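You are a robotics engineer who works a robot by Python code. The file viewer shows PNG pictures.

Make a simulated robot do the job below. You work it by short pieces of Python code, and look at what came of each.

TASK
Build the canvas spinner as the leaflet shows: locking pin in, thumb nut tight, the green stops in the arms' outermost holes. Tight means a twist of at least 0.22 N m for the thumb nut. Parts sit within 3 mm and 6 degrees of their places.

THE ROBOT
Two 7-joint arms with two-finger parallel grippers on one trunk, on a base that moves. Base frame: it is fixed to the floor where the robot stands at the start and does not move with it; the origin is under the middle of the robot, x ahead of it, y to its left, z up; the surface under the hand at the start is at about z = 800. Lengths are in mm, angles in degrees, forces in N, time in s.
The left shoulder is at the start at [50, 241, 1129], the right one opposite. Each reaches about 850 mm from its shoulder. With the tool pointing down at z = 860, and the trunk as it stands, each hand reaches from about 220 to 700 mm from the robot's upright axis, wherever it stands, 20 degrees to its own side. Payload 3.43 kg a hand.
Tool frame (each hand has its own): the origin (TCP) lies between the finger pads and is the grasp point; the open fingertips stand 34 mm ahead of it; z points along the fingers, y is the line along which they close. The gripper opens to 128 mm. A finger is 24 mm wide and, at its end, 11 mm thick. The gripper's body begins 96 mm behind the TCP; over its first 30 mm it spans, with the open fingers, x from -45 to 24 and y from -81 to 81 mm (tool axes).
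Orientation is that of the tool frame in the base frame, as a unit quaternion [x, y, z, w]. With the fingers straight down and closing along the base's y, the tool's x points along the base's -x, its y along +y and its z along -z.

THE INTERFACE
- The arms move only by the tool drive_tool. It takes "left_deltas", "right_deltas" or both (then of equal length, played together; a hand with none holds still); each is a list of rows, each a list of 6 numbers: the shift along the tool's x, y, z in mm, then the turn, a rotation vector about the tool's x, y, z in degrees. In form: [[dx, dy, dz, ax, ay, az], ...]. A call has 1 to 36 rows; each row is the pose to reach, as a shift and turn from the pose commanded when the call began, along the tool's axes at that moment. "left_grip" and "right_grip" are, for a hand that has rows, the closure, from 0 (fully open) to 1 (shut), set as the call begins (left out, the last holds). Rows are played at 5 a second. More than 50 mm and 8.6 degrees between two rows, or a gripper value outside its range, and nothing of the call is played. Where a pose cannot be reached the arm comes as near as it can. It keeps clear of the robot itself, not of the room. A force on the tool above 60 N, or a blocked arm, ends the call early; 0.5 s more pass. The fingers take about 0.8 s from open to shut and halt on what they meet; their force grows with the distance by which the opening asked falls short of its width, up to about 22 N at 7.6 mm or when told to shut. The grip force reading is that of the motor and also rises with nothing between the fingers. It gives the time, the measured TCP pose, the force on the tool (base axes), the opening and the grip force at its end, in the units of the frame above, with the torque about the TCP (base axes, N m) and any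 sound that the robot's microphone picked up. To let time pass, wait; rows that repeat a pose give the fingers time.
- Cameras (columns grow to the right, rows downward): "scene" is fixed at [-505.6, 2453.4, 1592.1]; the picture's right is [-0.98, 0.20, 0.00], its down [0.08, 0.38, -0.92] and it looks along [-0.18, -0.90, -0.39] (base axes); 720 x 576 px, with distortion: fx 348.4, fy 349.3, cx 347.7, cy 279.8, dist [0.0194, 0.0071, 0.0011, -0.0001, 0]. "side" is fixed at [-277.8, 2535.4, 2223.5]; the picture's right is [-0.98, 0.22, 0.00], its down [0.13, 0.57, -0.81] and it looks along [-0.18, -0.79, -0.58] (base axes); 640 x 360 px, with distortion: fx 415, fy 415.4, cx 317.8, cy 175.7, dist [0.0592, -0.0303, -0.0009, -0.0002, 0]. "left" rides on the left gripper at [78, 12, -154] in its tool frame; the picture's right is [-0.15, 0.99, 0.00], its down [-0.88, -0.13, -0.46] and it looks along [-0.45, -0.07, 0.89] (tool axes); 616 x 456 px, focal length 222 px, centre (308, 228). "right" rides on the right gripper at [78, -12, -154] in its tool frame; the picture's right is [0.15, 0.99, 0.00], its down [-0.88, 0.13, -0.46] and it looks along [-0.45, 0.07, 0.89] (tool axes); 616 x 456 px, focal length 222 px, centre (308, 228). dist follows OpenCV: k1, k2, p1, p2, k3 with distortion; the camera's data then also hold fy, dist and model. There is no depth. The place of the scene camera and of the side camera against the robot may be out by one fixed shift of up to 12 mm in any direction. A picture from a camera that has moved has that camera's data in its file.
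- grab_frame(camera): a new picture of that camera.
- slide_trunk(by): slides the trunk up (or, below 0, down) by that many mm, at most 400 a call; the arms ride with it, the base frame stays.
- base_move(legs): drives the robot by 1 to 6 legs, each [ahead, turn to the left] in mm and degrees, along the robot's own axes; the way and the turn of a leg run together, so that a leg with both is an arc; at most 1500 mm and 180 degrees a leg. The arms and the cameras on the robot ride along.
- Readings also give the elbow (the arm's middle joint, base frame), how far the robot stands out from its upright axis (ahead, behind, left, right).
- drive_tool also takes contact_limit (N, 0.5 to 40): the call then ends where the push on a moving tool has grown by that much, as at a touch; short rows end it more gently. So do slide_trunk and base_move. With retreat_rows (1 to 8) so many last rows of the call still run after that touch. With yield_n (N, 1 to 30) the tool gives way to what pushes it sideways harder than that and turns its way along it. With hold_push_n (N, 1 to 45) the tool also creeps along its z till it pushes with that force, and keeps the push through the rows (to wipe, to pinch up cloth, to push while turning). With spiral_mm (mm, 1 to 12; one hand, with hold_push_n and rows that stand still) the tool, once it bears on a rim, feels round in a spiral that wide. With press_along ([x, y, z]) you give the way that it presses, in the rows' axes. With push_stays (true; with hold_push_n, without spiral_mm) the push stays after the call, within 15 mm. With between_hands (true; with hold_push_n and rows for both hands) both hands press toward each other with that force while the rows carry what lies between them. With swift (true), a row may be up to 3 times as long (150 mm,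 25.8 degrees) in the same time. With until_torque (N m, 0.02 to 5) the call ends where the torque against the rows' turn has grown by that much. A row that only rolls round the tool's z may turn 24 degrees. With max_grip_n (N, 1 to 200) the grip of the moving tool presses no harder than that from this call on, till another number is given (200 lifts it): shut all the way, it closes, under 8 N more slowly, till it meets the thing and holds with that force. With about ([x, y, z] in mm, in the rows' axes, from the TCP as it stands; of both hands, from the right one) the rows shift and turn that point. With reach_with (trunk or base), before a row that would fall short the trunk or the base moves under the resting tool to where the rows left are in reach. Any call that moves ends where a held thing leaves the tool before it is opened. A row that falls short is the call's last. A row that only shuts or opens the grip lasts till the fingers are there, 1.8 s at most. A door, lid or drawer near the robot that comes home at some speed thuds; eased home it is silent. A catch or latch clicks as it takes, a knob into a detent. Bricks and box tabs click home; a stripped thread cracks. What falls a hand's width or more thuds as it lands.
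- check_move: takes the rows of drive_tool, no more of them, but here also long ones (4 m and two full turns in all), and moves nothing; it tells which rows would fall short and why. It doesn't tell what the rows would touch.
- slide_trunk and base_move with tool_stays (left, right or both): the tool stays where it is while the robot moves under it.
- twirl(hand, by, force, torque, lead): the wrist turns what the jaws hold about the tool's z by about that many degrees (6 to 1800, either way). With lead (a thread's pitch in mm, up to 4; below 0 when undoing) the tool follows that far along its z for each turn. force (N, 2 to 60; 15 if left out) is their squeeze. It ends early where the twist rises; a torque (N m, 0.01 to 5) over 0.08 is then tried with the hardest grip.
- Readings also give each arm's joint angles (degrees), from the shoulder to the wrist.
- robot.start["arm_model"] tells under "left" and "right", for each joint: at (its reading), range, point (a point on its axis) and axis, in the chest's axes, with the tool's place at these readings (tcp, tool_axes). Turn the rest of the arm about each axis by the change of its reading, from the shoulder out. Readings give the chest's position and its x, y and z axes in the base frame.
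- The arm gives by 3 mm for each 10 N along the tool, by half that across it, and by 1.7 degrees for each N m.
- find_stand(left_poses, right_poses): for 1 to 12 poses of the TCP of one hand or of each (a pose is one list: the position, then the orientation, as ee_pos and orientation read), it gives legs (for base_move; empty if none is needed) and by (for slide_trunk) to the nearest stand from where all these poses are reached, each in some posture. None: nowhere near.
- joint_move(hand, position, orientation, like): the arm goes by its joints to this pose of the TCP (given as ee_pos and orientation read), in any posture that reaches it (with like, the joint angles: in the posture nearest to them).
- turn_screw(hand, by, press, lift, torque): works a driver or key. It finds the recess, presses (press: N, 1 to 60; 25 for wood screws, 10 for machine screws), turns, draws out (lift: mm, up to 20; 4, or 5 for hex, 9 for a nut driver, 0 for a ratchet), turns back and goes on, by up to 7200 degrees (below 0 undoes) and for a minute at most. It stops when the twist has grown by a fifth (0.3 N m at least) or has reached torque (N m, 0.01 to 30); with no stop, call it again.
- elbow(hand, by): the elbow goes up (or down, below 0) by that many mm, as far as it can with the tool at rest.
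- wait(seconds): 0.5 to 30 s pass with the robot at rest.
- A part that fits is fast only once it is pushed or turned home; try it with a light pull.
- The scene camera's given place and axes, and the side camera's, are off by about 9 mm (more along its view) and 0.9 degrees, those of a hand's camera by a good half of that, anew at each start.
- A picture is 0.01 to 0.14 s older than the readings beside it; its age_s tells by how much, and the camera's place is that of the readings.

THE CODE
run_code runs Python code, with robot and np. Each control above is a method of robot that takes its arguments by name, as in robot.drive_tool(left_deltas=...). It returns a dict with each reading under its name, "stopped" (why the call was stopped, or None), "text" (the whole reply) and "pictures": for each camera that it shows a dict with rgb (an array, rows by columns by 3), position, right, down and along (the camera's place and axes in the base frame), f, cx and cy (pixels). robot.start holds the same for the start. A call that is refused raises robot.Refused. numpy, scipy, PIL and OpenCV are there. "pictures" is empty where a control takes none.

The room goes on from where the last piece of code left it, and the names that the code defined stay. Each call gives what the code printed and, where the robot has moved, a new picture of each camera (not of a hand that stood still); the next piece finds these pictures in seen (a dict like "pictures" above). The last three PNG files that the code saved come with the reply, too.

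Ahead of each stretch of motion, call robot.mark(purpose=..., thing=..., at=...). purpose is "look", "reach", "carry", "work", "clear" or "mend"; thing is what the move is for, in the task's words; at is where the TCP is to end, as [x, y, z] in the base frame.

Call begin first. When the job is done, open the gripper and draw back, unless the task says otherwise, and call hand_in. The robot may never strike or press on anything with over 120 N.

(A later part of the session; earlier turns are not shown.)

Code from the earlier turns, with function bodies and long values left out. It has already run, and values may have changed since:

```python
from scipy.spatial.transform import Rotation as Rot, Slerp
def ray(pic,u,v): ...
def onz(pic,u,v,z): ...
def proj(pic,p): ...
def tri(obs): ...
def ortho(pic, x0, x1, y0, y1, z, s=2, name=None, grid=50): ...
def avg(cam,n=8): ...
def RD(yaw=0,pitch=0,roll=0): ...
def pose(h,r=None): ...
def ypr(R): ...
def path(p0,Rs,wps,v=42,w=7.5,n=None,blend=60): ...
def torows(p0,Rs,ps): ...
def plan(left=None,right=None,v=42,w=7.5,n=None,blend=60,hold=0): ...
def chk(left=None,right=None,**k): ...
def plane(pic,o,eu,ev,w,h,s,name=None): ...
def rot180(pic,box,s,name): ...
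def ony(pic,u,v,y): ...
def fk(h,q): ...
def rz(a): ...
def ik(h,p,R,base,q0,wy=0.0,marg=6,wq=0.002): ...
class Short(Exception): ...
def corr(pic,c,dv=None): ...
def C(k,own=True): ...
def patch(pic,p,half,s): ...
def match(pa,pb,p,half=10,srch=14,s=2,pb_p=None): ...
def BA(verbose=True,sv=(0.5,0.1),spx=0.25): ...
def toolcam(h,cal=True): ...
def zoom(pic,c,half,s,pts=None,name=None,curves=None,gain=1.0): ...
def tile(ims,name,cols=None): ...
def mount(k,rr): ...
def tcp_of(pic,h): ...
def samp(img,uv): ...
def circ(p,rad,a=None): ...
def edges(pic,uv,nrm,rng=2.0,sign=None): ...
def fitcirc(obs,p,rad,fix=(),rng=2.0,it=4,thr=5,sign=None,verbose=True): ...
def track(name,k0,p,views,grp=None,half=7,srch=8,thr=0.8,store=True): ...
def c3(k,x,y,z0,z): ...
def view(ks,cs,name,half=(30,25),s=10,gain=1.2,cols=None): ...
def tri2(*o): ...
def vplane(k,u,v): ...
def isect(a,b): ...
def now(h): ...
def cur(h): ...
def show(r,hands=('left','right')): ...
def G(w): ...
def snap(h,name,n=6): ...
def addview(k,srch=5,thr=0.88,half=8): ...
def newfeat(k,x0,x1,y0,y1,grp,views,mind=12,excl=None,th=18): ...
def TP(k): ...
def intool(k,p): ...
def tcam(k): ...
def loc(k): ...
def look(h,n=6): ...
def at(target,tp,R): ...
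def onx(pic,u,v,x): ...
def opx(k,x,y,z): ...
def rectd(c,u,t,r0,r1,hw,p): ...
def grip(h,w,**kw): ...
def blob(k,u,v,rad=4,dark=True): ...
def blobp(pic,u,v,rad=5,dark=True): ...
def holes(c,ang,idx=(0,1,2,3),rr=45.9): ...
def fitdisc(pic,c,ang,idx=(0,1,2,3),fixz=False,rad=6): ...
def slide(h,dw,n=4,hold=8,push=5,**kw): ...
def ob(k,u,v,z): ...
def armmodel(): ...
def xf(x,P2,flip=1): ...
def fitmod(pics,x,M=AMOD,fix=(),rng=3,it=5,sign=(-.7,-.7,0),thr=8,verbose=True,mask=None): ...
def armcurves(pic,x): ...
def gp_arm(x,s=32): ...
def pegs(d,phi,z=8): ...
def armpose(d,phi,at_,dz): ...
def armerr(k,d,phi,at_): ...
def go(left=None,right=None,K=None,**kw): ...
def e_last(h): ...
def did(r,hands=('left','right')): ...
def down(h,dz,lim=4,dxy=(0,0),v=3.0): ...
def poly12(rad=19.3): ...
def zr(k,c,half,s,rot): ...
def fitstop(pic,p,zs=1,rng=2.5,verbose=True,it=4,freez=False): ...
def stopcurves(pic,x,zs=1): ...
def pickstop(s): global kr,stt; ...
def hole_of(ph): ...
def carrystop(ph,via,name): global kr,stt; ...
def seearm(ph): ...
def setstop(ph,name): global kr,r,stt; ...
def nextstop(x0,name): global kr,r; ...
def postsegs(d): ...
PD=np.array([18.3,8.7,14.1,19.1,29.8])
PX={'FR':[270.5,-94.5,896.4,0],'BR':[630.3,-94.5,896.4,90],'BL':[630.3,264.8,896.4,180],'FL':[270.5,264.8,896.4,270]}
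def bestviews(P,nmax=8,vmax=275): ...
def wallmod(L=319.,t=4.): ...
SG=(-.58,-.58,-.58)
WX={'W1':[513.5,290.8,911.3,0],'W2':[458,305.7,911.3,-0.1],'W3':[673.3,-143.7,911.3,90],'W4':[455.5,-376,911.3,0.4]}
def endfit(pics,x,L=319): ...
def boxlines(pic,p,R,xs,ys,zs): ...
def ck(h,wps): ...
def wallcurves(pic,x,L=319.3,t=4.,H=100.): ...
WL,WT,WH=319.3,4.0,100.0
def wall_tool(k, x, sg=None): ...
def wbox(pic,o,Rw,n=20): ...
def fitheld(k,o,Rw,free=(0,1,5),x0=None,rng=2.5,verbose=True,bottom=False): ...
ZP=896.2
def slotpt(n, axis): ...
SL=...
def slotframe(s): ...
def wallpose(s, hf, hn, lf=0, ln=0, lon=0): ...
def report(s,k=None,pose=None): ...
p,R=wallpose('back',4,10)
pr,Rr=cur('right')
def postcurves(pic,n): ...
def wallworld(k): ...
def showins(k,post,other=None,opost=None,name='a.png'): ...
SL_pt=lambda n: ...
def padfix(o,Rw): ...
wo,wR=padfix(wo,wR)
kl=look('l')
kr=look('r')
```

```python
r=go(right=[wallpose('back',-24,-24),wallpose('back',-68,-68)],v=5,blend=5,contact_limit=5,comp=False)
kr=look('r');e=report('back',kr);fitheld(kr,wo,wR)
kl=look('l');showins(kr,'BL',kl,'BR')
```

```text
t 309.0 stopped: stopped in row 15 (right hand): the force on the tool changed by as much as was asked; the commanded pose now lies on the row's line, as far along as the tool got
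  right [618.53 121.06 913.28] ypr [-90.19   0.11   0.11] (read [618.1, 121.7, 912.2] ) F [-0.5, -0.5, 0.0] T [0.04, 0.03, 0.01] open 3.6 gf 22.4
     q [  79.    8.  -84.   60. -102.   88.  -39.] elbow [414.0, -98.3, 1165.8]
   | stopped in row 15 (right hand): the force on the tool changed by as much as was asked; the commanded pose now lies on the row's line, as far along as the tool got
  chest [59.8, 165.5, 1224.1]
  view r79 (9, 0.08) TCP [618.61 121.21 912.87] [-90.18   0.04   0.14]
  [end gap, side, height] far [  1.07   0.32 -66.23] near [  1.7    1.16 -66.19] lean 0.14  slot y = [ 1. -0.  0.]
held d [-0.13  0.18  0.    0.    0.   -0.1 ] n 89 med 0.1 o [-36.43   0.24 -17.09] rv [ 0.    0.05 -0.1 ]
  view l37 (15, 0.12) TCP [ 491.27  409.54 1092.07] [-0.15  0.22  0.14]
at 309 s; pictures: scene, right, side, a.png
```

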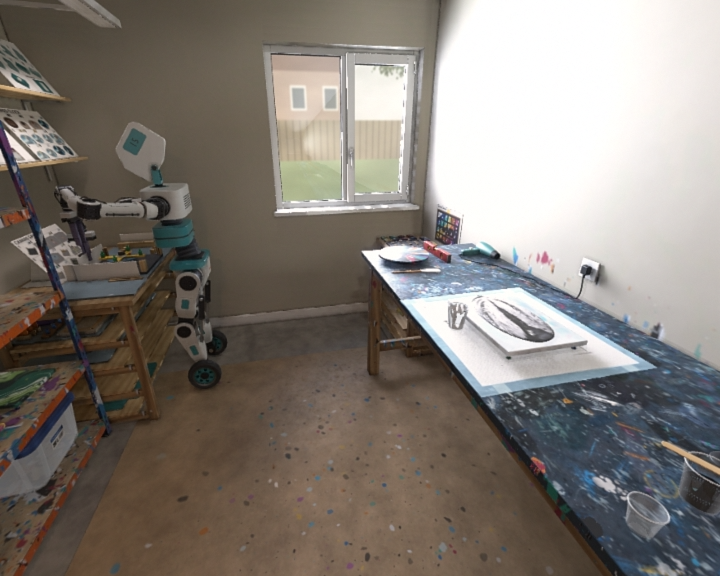

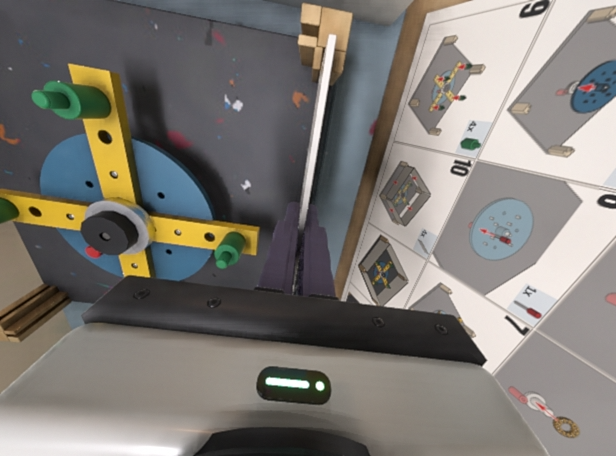

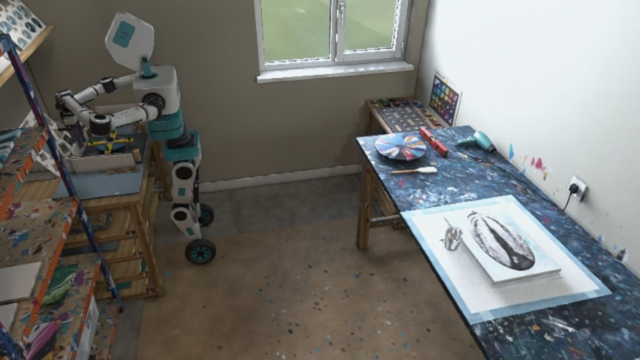

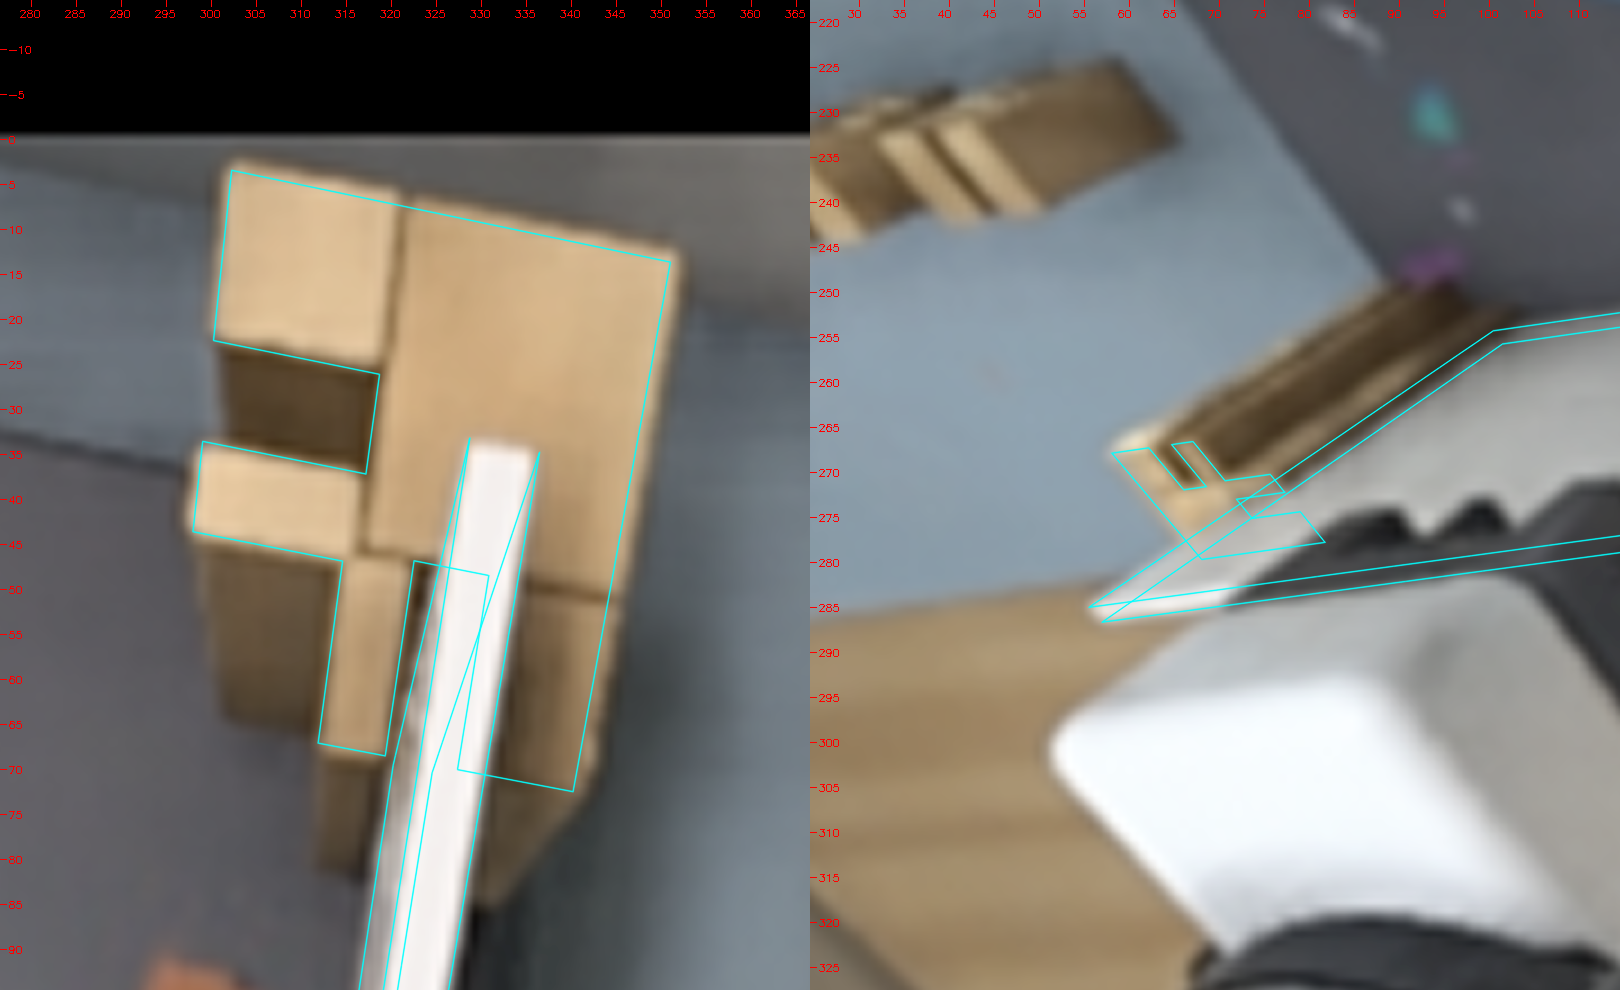

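```python
pr,Rr=cur('right')
R4=Rot.from_euler('x',-1.5,degrees=True).as_matrix()@RD(-179.4)
g4=np.array([491.8,-374.3,895.]);h4=g4-R4[:,2]*63
robot.mark(purpose='reach',thing='white wall for the right slots',at=list(map(float,g4)))
r=go(right=[(pr+[0,0,80],Rr),([500,-310,990],R4),(h4+[0,2,0],R4)],pre=1,right_grip=G(30),blend=45,v=38)
kr=look('r')
w=fitmod([C(kr)],WX['W4'],M=wallmod(319.3),sign=SG,rng=2.5,fix='z');print(endfit([(kr,C(kr))],w),intool(kr,w[:3]))
zoom(C(kr),(308,170),(160,170),4,curves=wallcurves(C(kr),w),name='a.png');
```

```text
t 313.6 stopped: None
  right [ 493.07 -371.32  958.35] ypr [-179.08    0.44    1.47] (read [493.2, -371.7, 958.7] ) F [-0.3, 1.0, -0.1] T [0.0, 0.0, -0.01] open 29.7 gf 0.0
     q [ 72.  78. -74.  83. -95.  89.   4.] elbow [194.5, -374.6, 1209.5]
  chest [59.8, 165.5, 1224.1]
  view r80 (18, 0.12) TCP [ 492.95 -372.19  958.82] [-179.05    0.42    1.5 ]
model [ 456.46 -377.02  911.9     0.55] n 65 med 0.11
[[('r80', 159.64, 1.6)], []] [-36.2   3.   47.3]
at 314 s; pictures: scene, right, side, a.png
```

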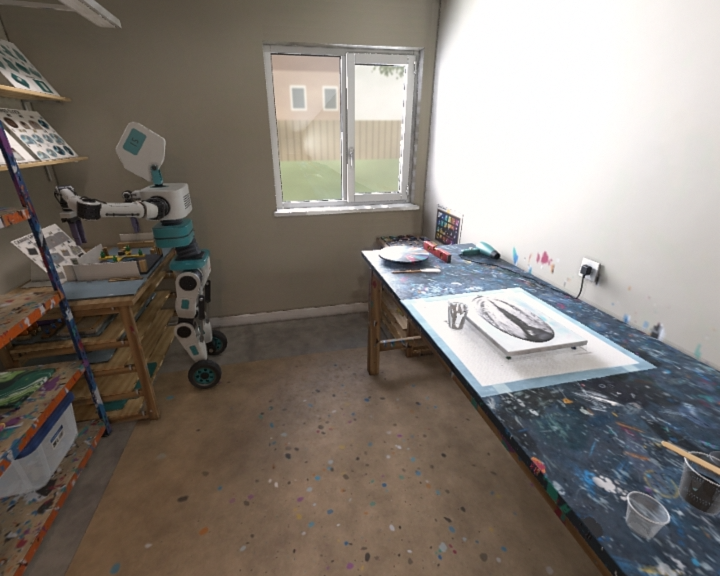

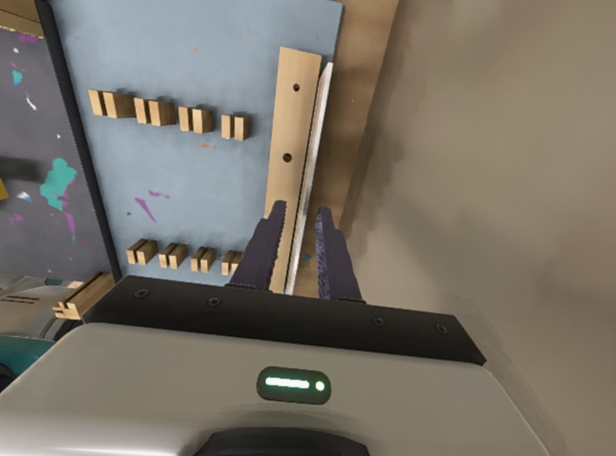

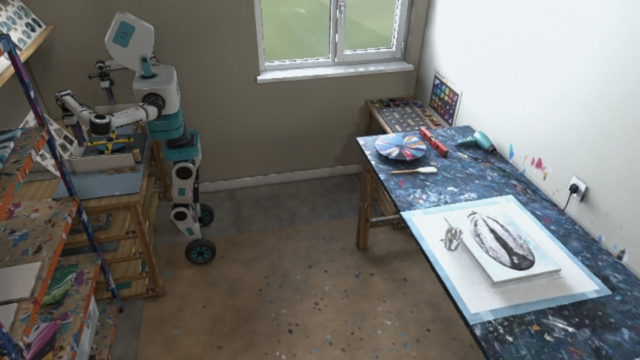

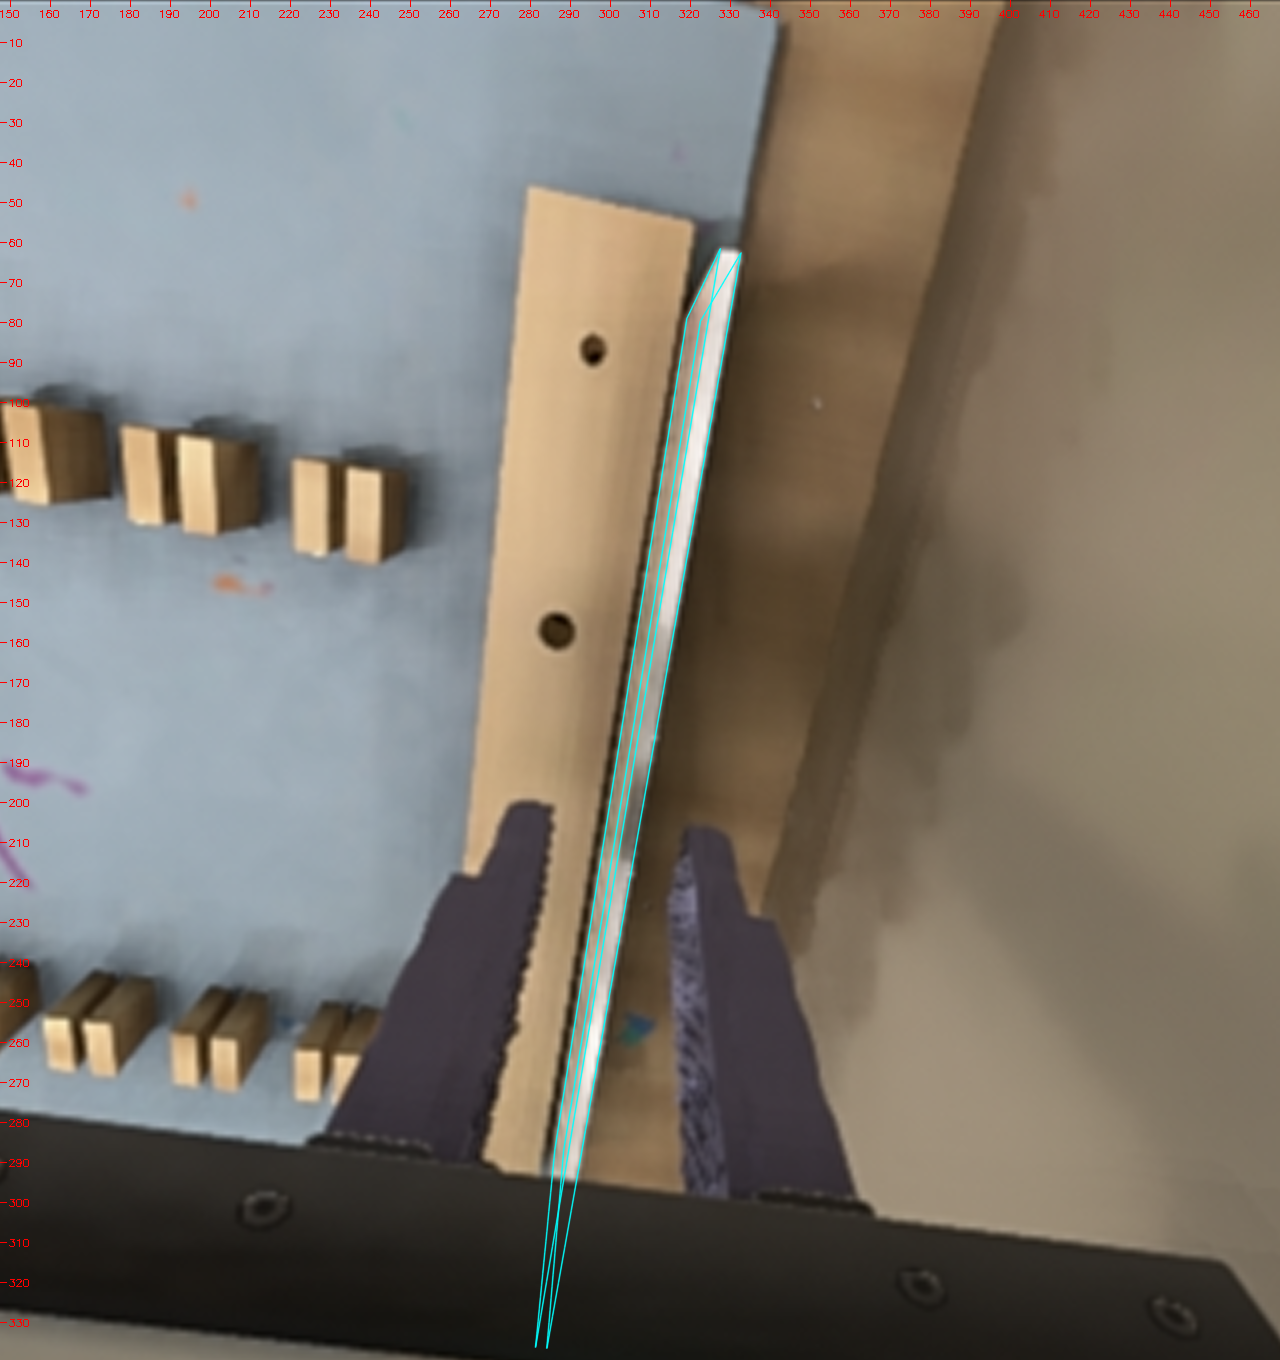

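```python
WX['W4']=np.array([456.4,-377.0,911.5,0.55])
R4=Rot.from_euler('x',-1.3,degrees=True).as_matrix()@RD(-179.45)
g4=np.array([492.,-374.8,895.])
r=go(right=[(g4-R4[:,2]*45,R4),(g4,R4)],v=16,blend=10)
kr=look('r')
w=fitmod([C(kr)],WX['W4'],M=wallmod(319.3),sign=SG,rng=2.5,fix='z');print(endfit([(kr,C(kr))],w),intool(kr,w[:3]),intool(kr,w[:3]-[0,0,100]))
zoom(C(kr),(308,150),(100,150),5,curves=wallcurves(C(kr),w),name='a.png');
```

```text
t 315.3 stopped: None
  right [ 492.37 -373.81  894.71] ypr [-179.65    0.01    1.65] (read [493.2, -375.3, 894.4] ) F [-1.3, 1.2, -0.8] T [0.02, -0.01, -0.02] open 29.7 gf 0.0
     q [ 65.  76. -77.  81. -96.  79.   4.] elbow [197.6, -371.6, 1195.2]
  chest [59.8, 165.5, 1224.1]
  view r81 (8, 0.26) TCP [ 492.35 -374.88  894.83] [-179.6     0.03    1.7 ]
model [ 456.1  -377.04  911.5     0.59] n 48 med 0.09
[[('r81', 159.67, 2.5)], []] [-36.3   2.4 -16.6] [-36.2  -0.6  83.4]
at 315 s; pictures: scene, right, side, a.png
```

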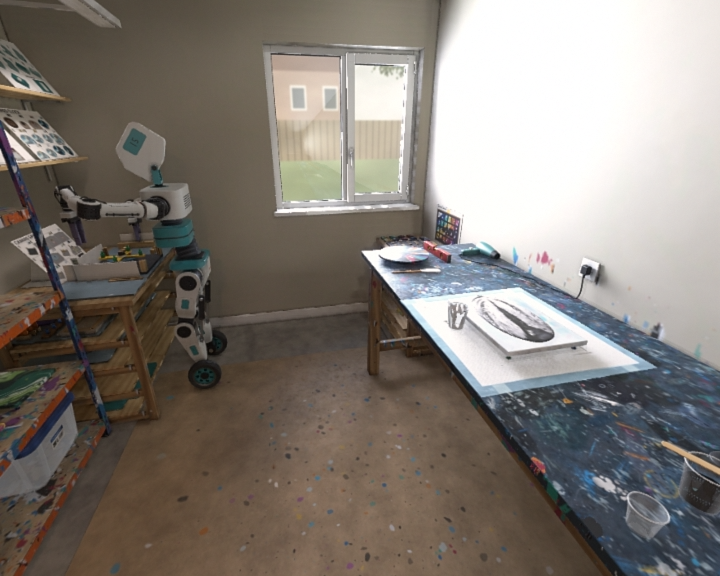

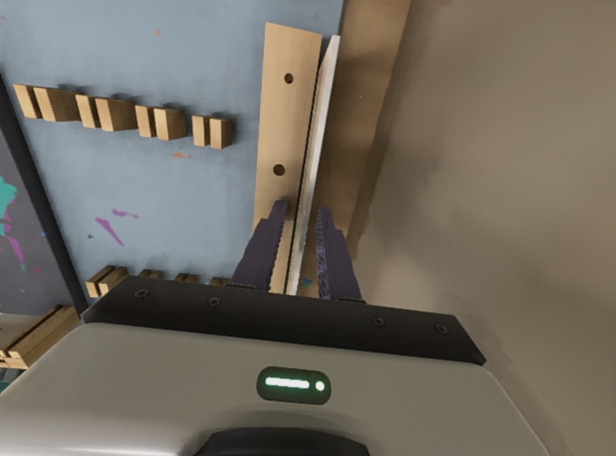

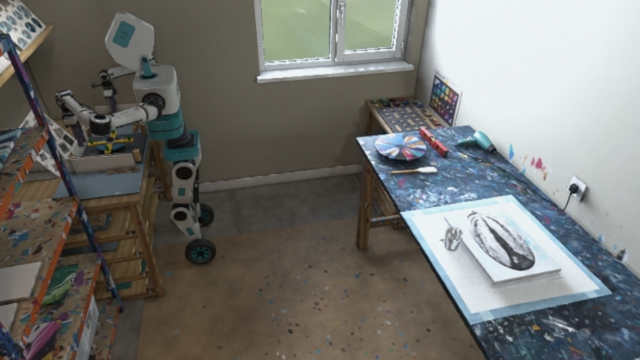

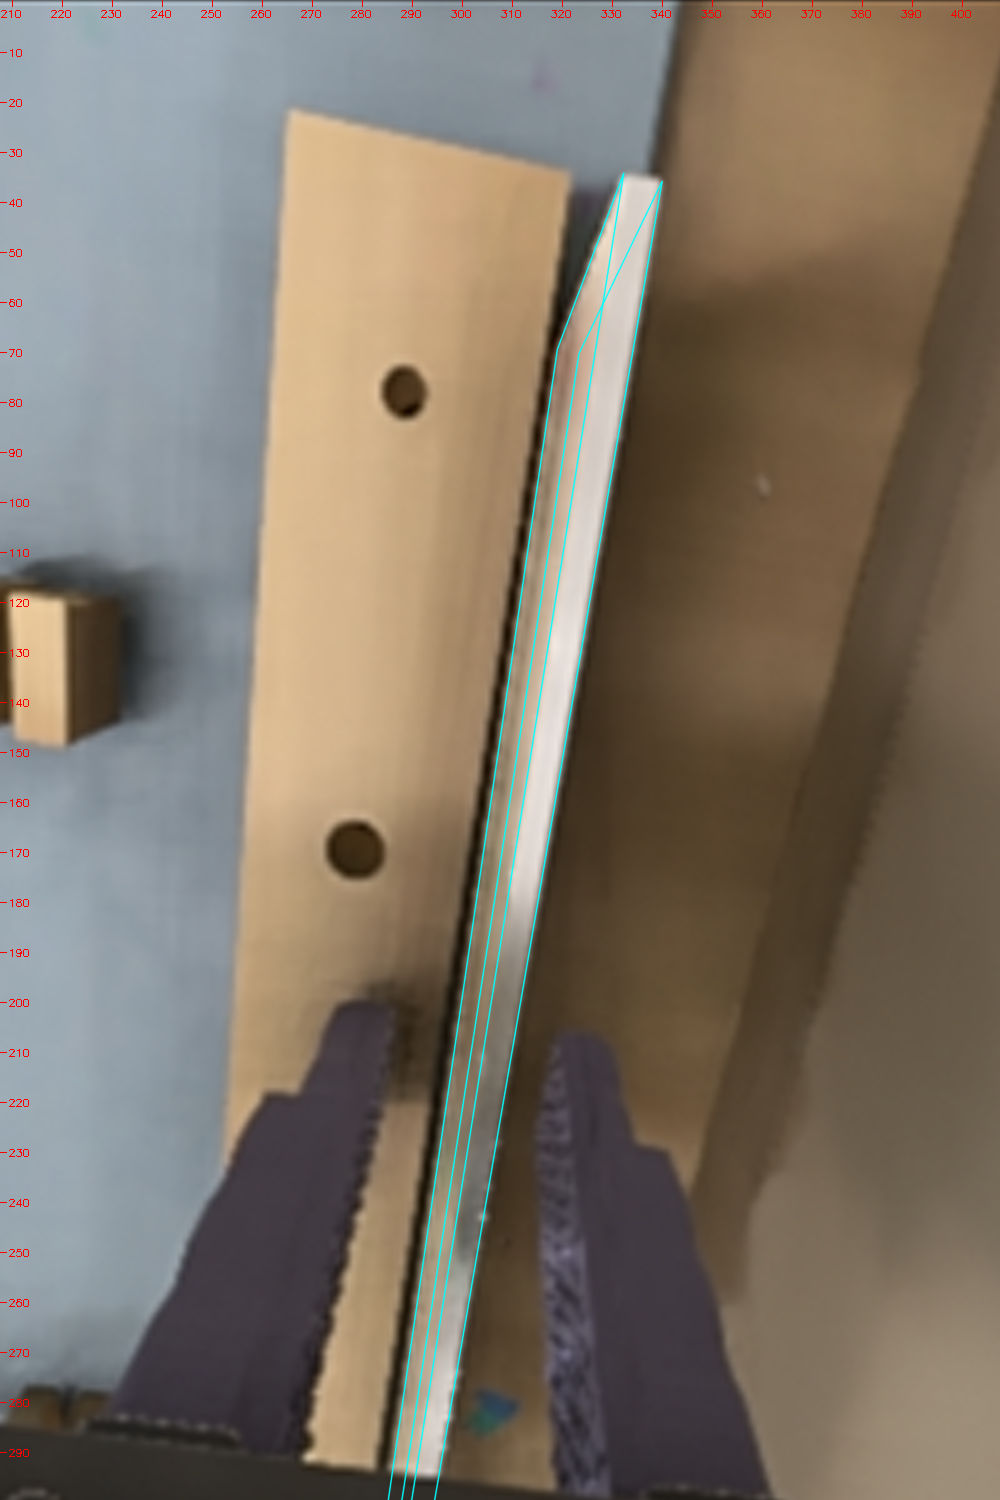

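```python
r=grip('right',0)
kr=look('r')
o1,Rw1=padfix(*wall_tool(kr,w));print(o1,np.degrees(Rot.from_matrix(Rw1).as_rotvec()))
wo,wR=padfix(*fitheld(kr,o1,Rw1))
fitheld(kr,wo,wR,free=(0,1,3,5),bottom=True,rng=1.5)
zoom(C(kr),(308,150),(100,150),5,curves=wbox(tcam(kr),wo,wR),name='a.png');
```

```text
t 316.0 stopped: None
  right [ 492.44 -373.72  894.53] ypr [-179.64    0.02    1.65] (read [493.2, -375.3, 894.3] ) F [-0.4, 0.6, 0.1] T [0.01, 0.03, 0.0] open 3.5 gf 22.0
     q [ 65.  76. -77.  81. -96.  79.   4.] elbow [197.6, -371.6, 1195.2]
  chest [59.8, 165.5, 1224.1]
  view r82 (8, 0.17) TCP [ 492.38 -374.84  894.63] [-179.59    0.07    1.72]
[-36.3   0.  -16.8] [0.  0.1 0. ]
held d [ 0.04  0.14  0.    0.    0.   -0.06] n 80 med 0.1 o [-36.26   0.18 -16.76] rv [ 0.    0.07 -0.06]
held d [ 0.01  0.    0.    0.45  0.   -0.07] n 120 med 0.1 o [-36.25   0.18 -16.75] rv [ 0.45  0.07 -0.07]
at 316 s; pictures: scene, right, side, a.png
```

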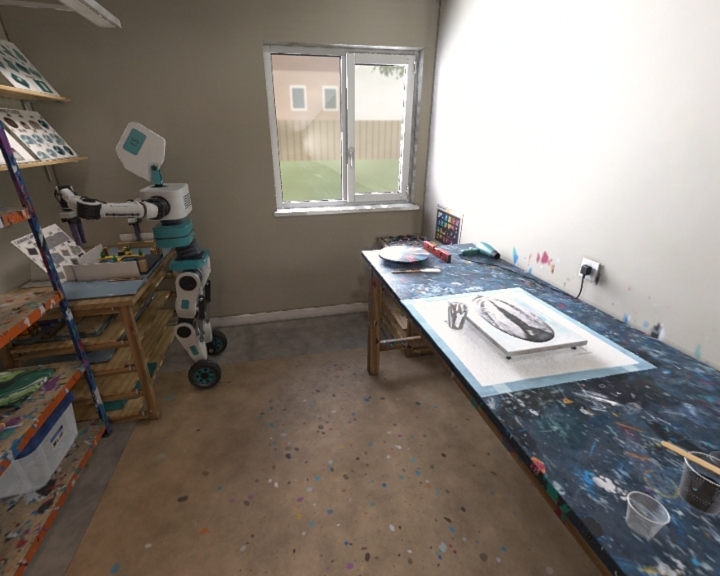

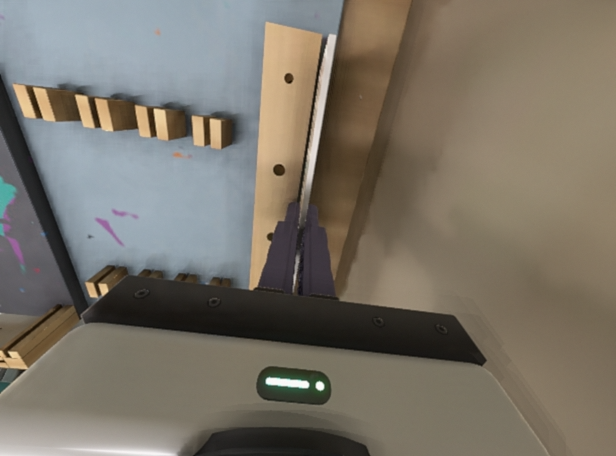

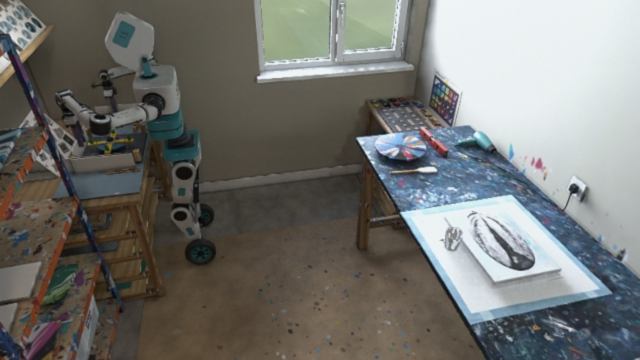

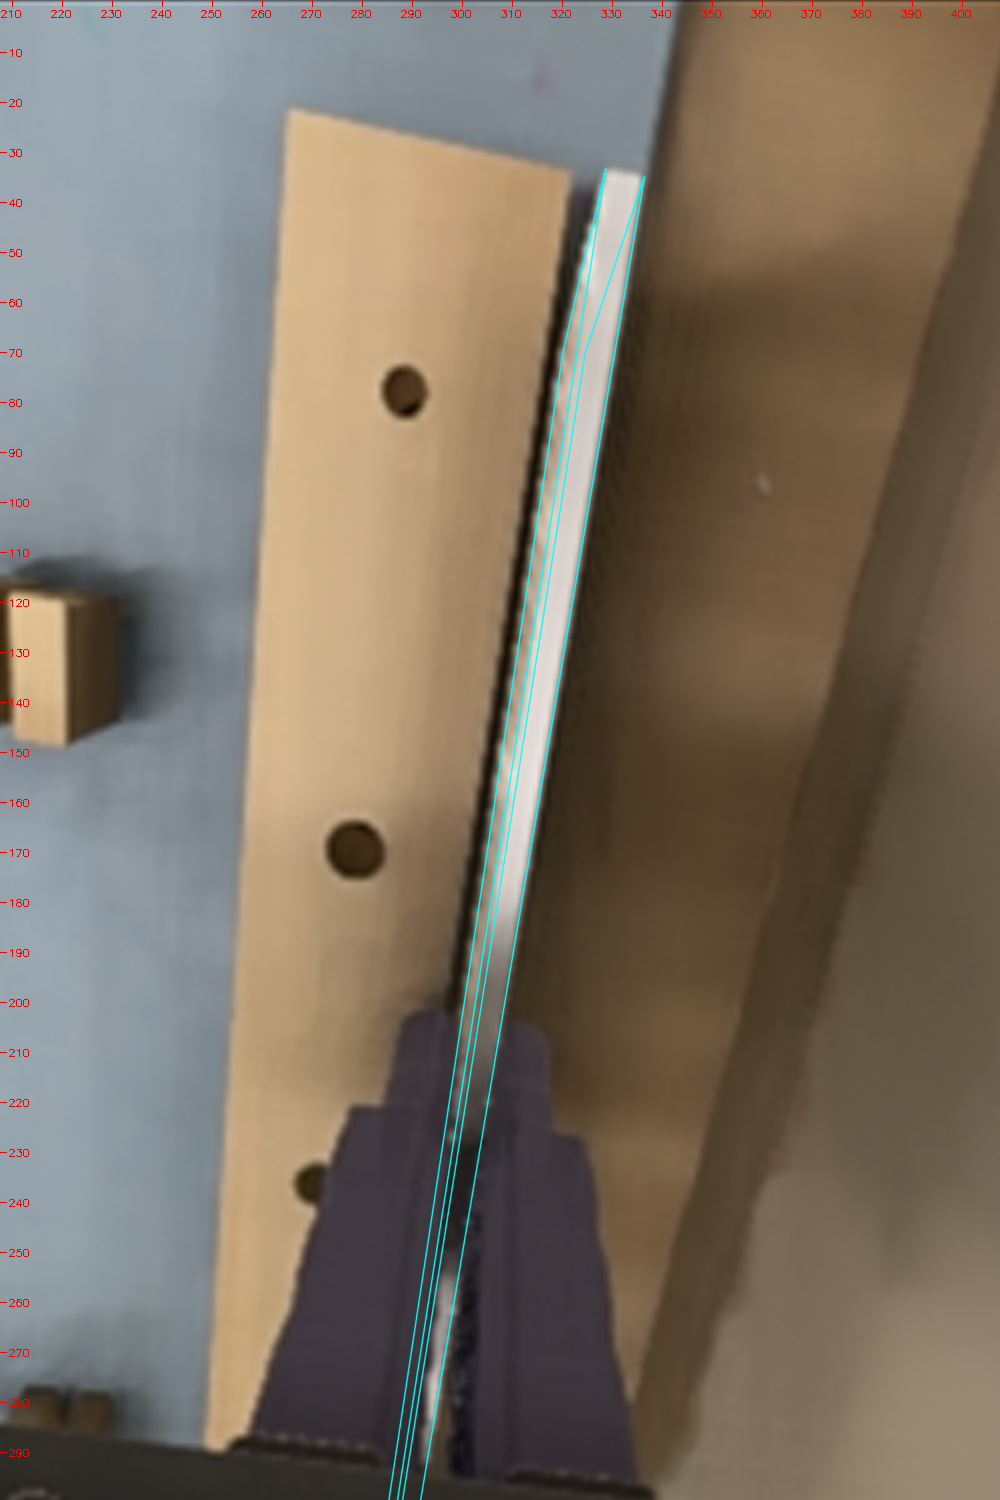

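```python
p,R=wallpose('right',4,10);print(p,ypr(R))
pr,Rr=cur('right')
robot.mark(purpose='carry',thing='white wall for the right slots',at=list(map(float,wallpose('right',-66.3,-66.3)[0])))
r=go(right=[(pr+[0,0,102],Rr),(p+[0,-16,14],R),(p,R)],blend=40,v=34)
kr=look('r');wo,wR=padfix(*fitheld(kr,wo,wR));fitheld(kr,wo,wR,free=(0,1,3,5),bottom=True,rng=1.5);report('right',kr)
showins(kr,'BR')
```

```text
[484.7 -82.4 987.1] [179.9  -1.    0. ]
t 319.2 stopped: None
  right [483.16 -82.56 988.72] ypr [-179.99   -0.91   -0.32] (read [483.5, -83.1, 990.1] ) F [0.7, 0.0, -0.5] T [-0.02, -0.04, 0.02] open 3.5 gf 21.5
     q [ 78.  56. -76. 113. -95.  96.  56.] elbow [298.2, -320.5, 1194.3]
  chest [59.3, 164.9, 1224.6]
  view r83 (14, 0.11) TCP [483.11 -83.25 989.94] [-179.99   -0.97   -0.25]
held d [ 0.03  0.14  0.    0.    0.   -0.08] n 74 med 0.11 o [-36.24   0.19 -16.76] rv [ 0.    0.07 -0.08]
held d [-0.   -0.09  0.    0.2   0.    0.04] n 114 med 0.1 o [-36.24  -0.06 -16.76] rv [0.2  0.07 0.04]
  [end gap, side, height] far [-0.24  0.9   6.98] near [ 2.95  0.19 12.81] lean -0.26  slot y = [-0. -1. -0.]
at 319 s; pictures: scene, right, side, a.png
```

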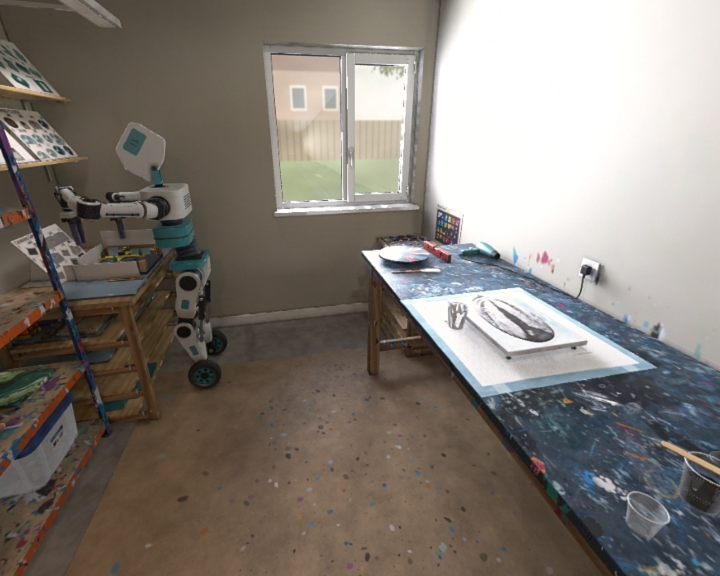

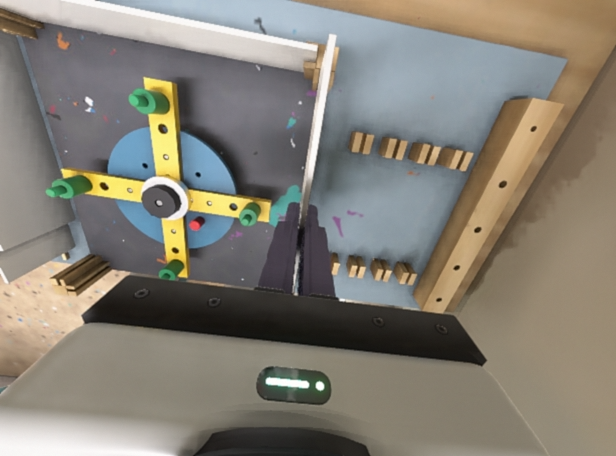

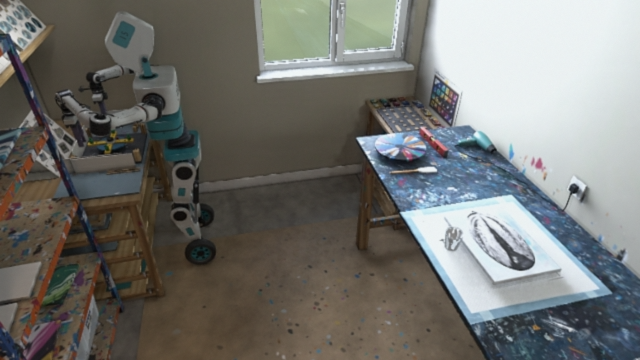

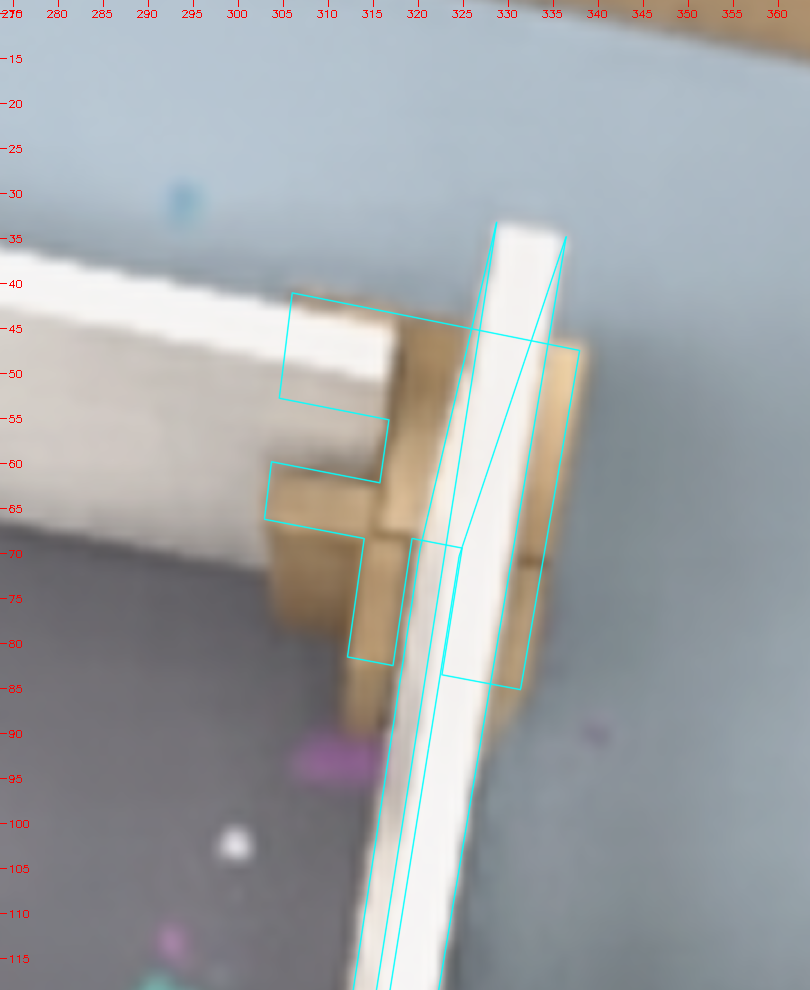

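```python
robot.mark(purpose='work',thing='white wall for the right slots',at=list(map(float,wallpose('right',-66.3,-66.3)[0])))
r=go(right=[wallpose('right',2.5,9,lon=.3),wallpose('right',-4,2.5,lon=.3)],v=2.5,blend=0,contact_limit=3,comp=False)
kr=look('r');e=report('right',kr)
showins(kr,'BR')
```

```text
t 320.7 stopped: None
  right [483.49 -81.69 979.67] ypr [-179.95   -0.88   -0.29] (read [483.4, -81.7, 977.9] ) F [0.2, 0.3, -0.6] T [-0.03, -0.02, -0.04] open 3.5 gf 21.9
     q [ 77.  56. -76. 113. -96.  95.  56.] elbow [298.0, -322.7, 1188.5]
  chest [59.3, 164.9, 1224.6]
  view r84 (13, 0.1) TCP [484.43 -82.31 979.91] [-179.95   -1.06   -0.24]
  [end gap, side, height] far [ 1.21  0.12 -3.37] near [ 1.51 -0.82  2.98] lean -0.24  slot y = [-0. -1. -0.]
at 321 s; pictures: scene, right, side, a.png
```

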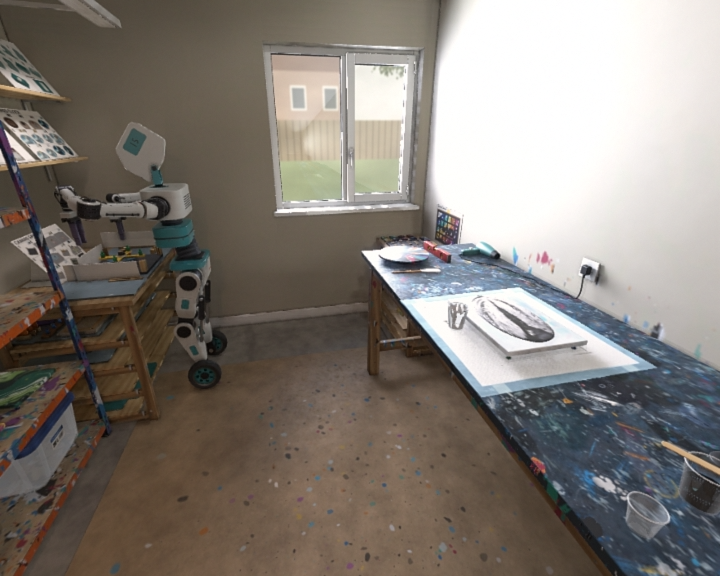

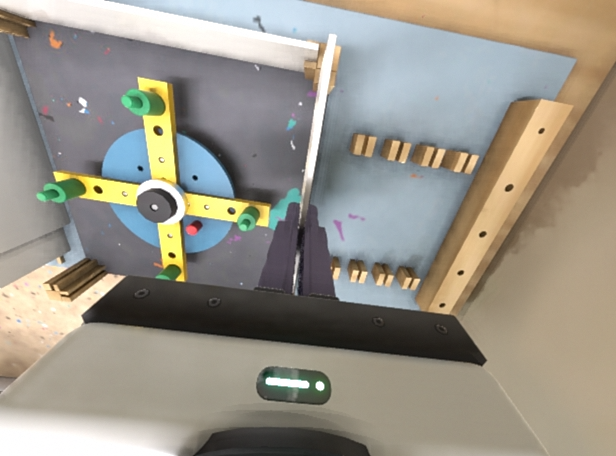

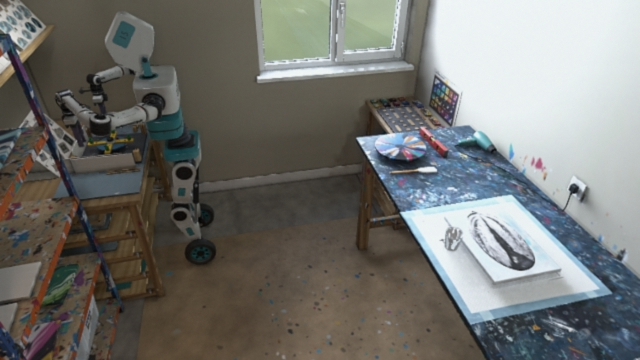

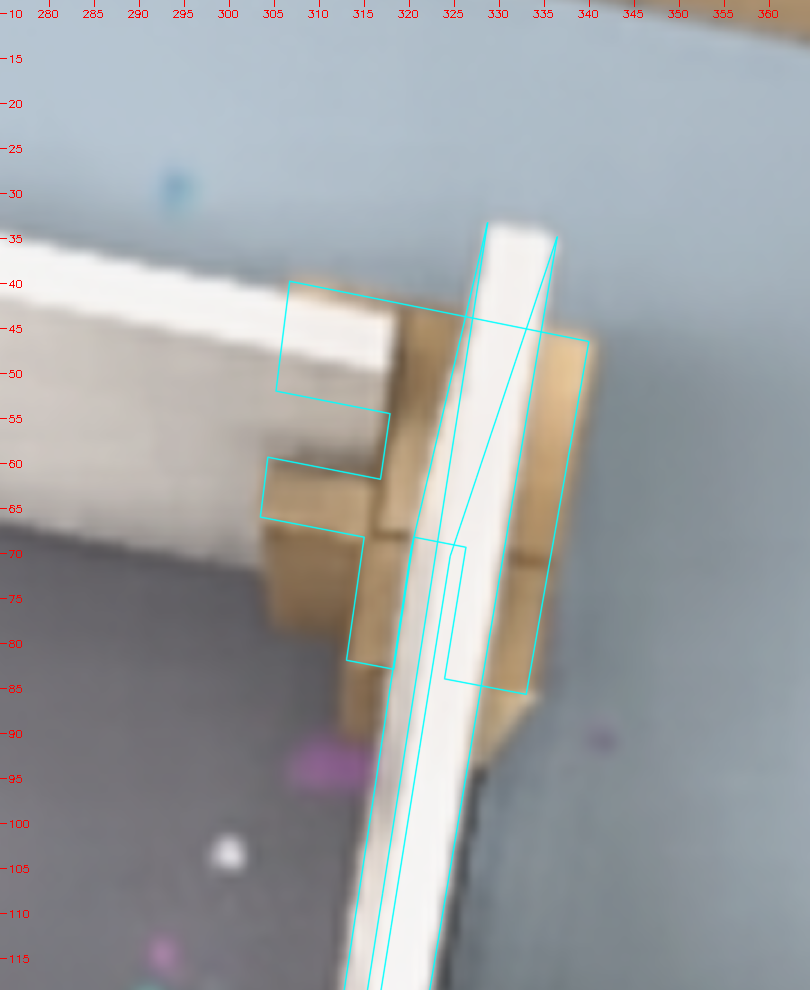

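```python
r=go(right=[wallpose('right',-4.5,1.5,ln=.1),wallpose('right',-8,-4,ln=.1)],v=2.2,blend=0,contact_limit=3,comp=False)
kr=look('r');e=report('right',kr)
showins(kr,'BR')
```

```text
t 321.9 stopped: None
  right [484.19 -82.52 973.93] ypr [-179.92   -1.06   -0.29] (read [485.1, -82.9, 974.4] ) F [0.2, -0.9, -1.2] T [-0.04, -0.03, 0.0] open 3.5 gf 21.9
     q [ 77.  56. -76. 113. -96.  94.  56.] elbow [295.7, -320.8, 1187.5]
  chest [59.2, 164.8, 1224.6]
  view r85 (15, 0.11) TCP [484.54 -82.76 974.54] [179.99  -1.11  -0.22]
  [end gap, side, height] far [ 1.4  0.4 -8.9] near [ 1.33 -0.23 -2.28] lean -0.22  slot y = [-0. -1. -0.]
at 322 s; pictures: scene, right, side, a.png
```

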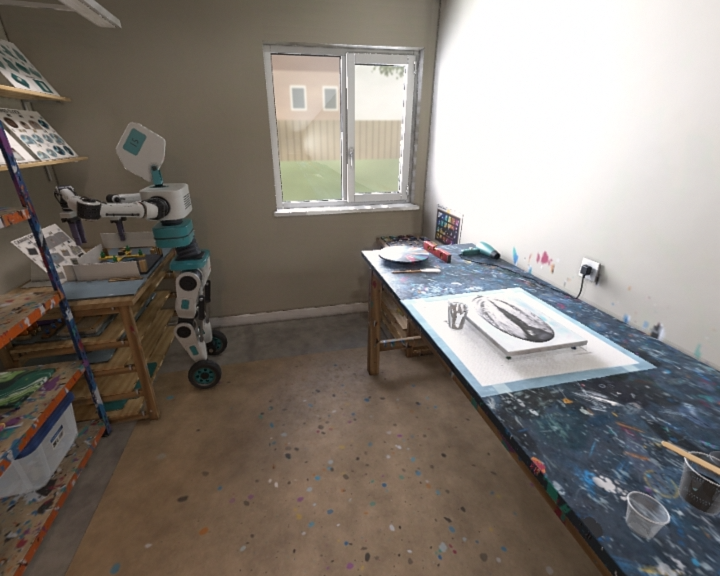

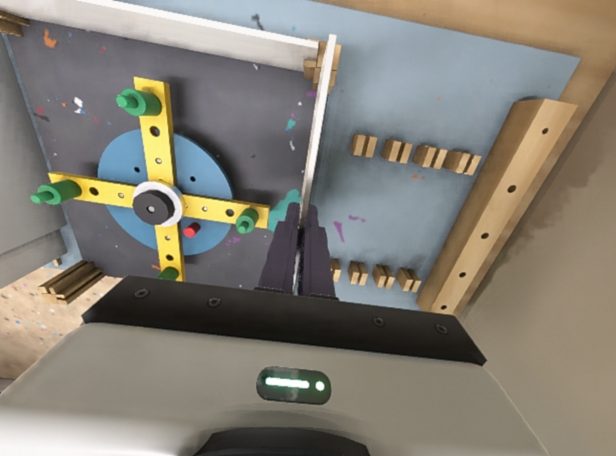

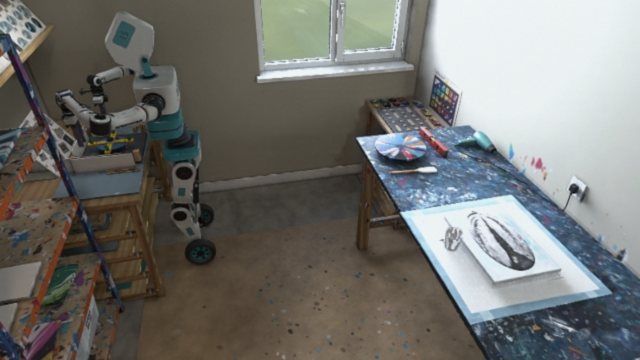

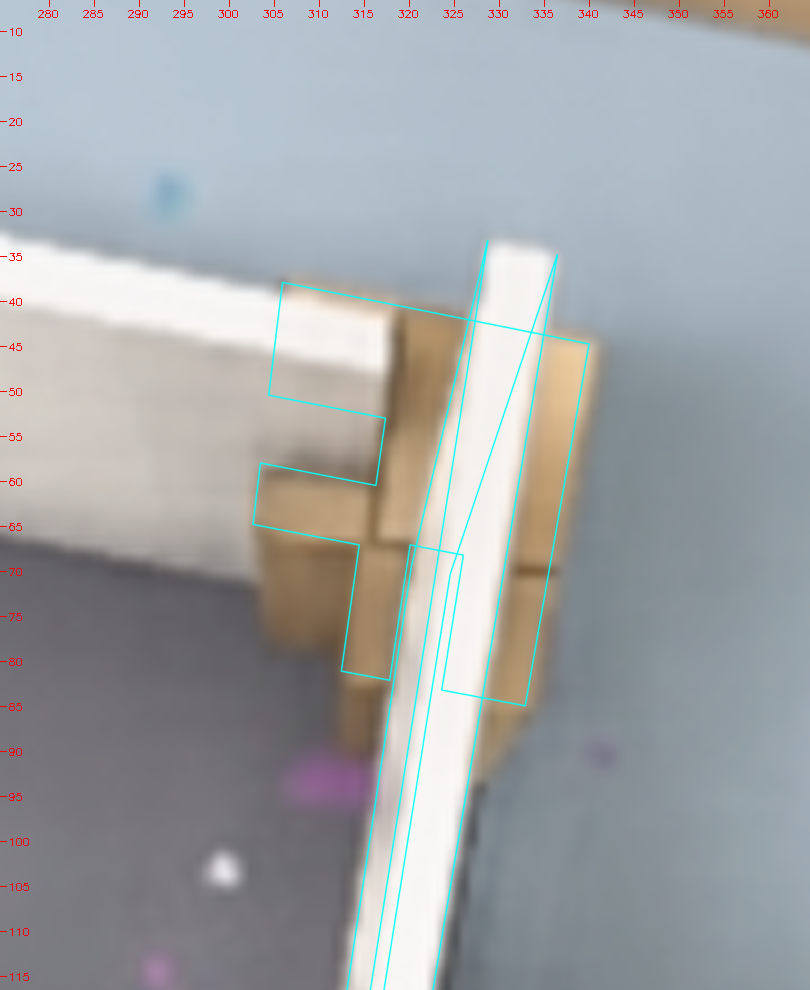

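```python
r=go(right=[wallpose('right',-24,-24),wallpose('right',-67.5,-67.5)],v=5,blend=5,contact_limit=5,comp=False)
kr=look('r');e=report('right',kr);fitheld(kr,wo,wR)
showins(kr,'BR')
```

```text
t 325.2 stopped: None
  right [486.14 -81.6  912.9 ] ypr [179.99  -0.01   0.08] (read [486.0, -82.7, 913.4] ) F [0.1, -0.1, 0.5] T [0.02, 0.04, 0.0] open 3.5 gf 22.3
     q [  70.   55.  -80.  110. -103.   88.   55.] elbow [296.2, -315.7, 1158.5]
  chest [59.0, 164.9, 1224.7]
  view r86 (9, 0.06) TCP [486.7  -82.04 912.74] [179.96  -0.13   0.13]
  [end gap, side, height] far [  2.1    0.08 -67.37] near [  0.56  -0.37 -66.21] lean 0.13  slot y = [-0. -1. -0.]
held d [-0.06  0.24  0.    0.    0.   -0.06] n 78 med 0.1 o [-36.3    0.28 -16.76] rv [ 0.    0.07 -0.06]
at 325 s; pictures: scene, right, side, a.png
```

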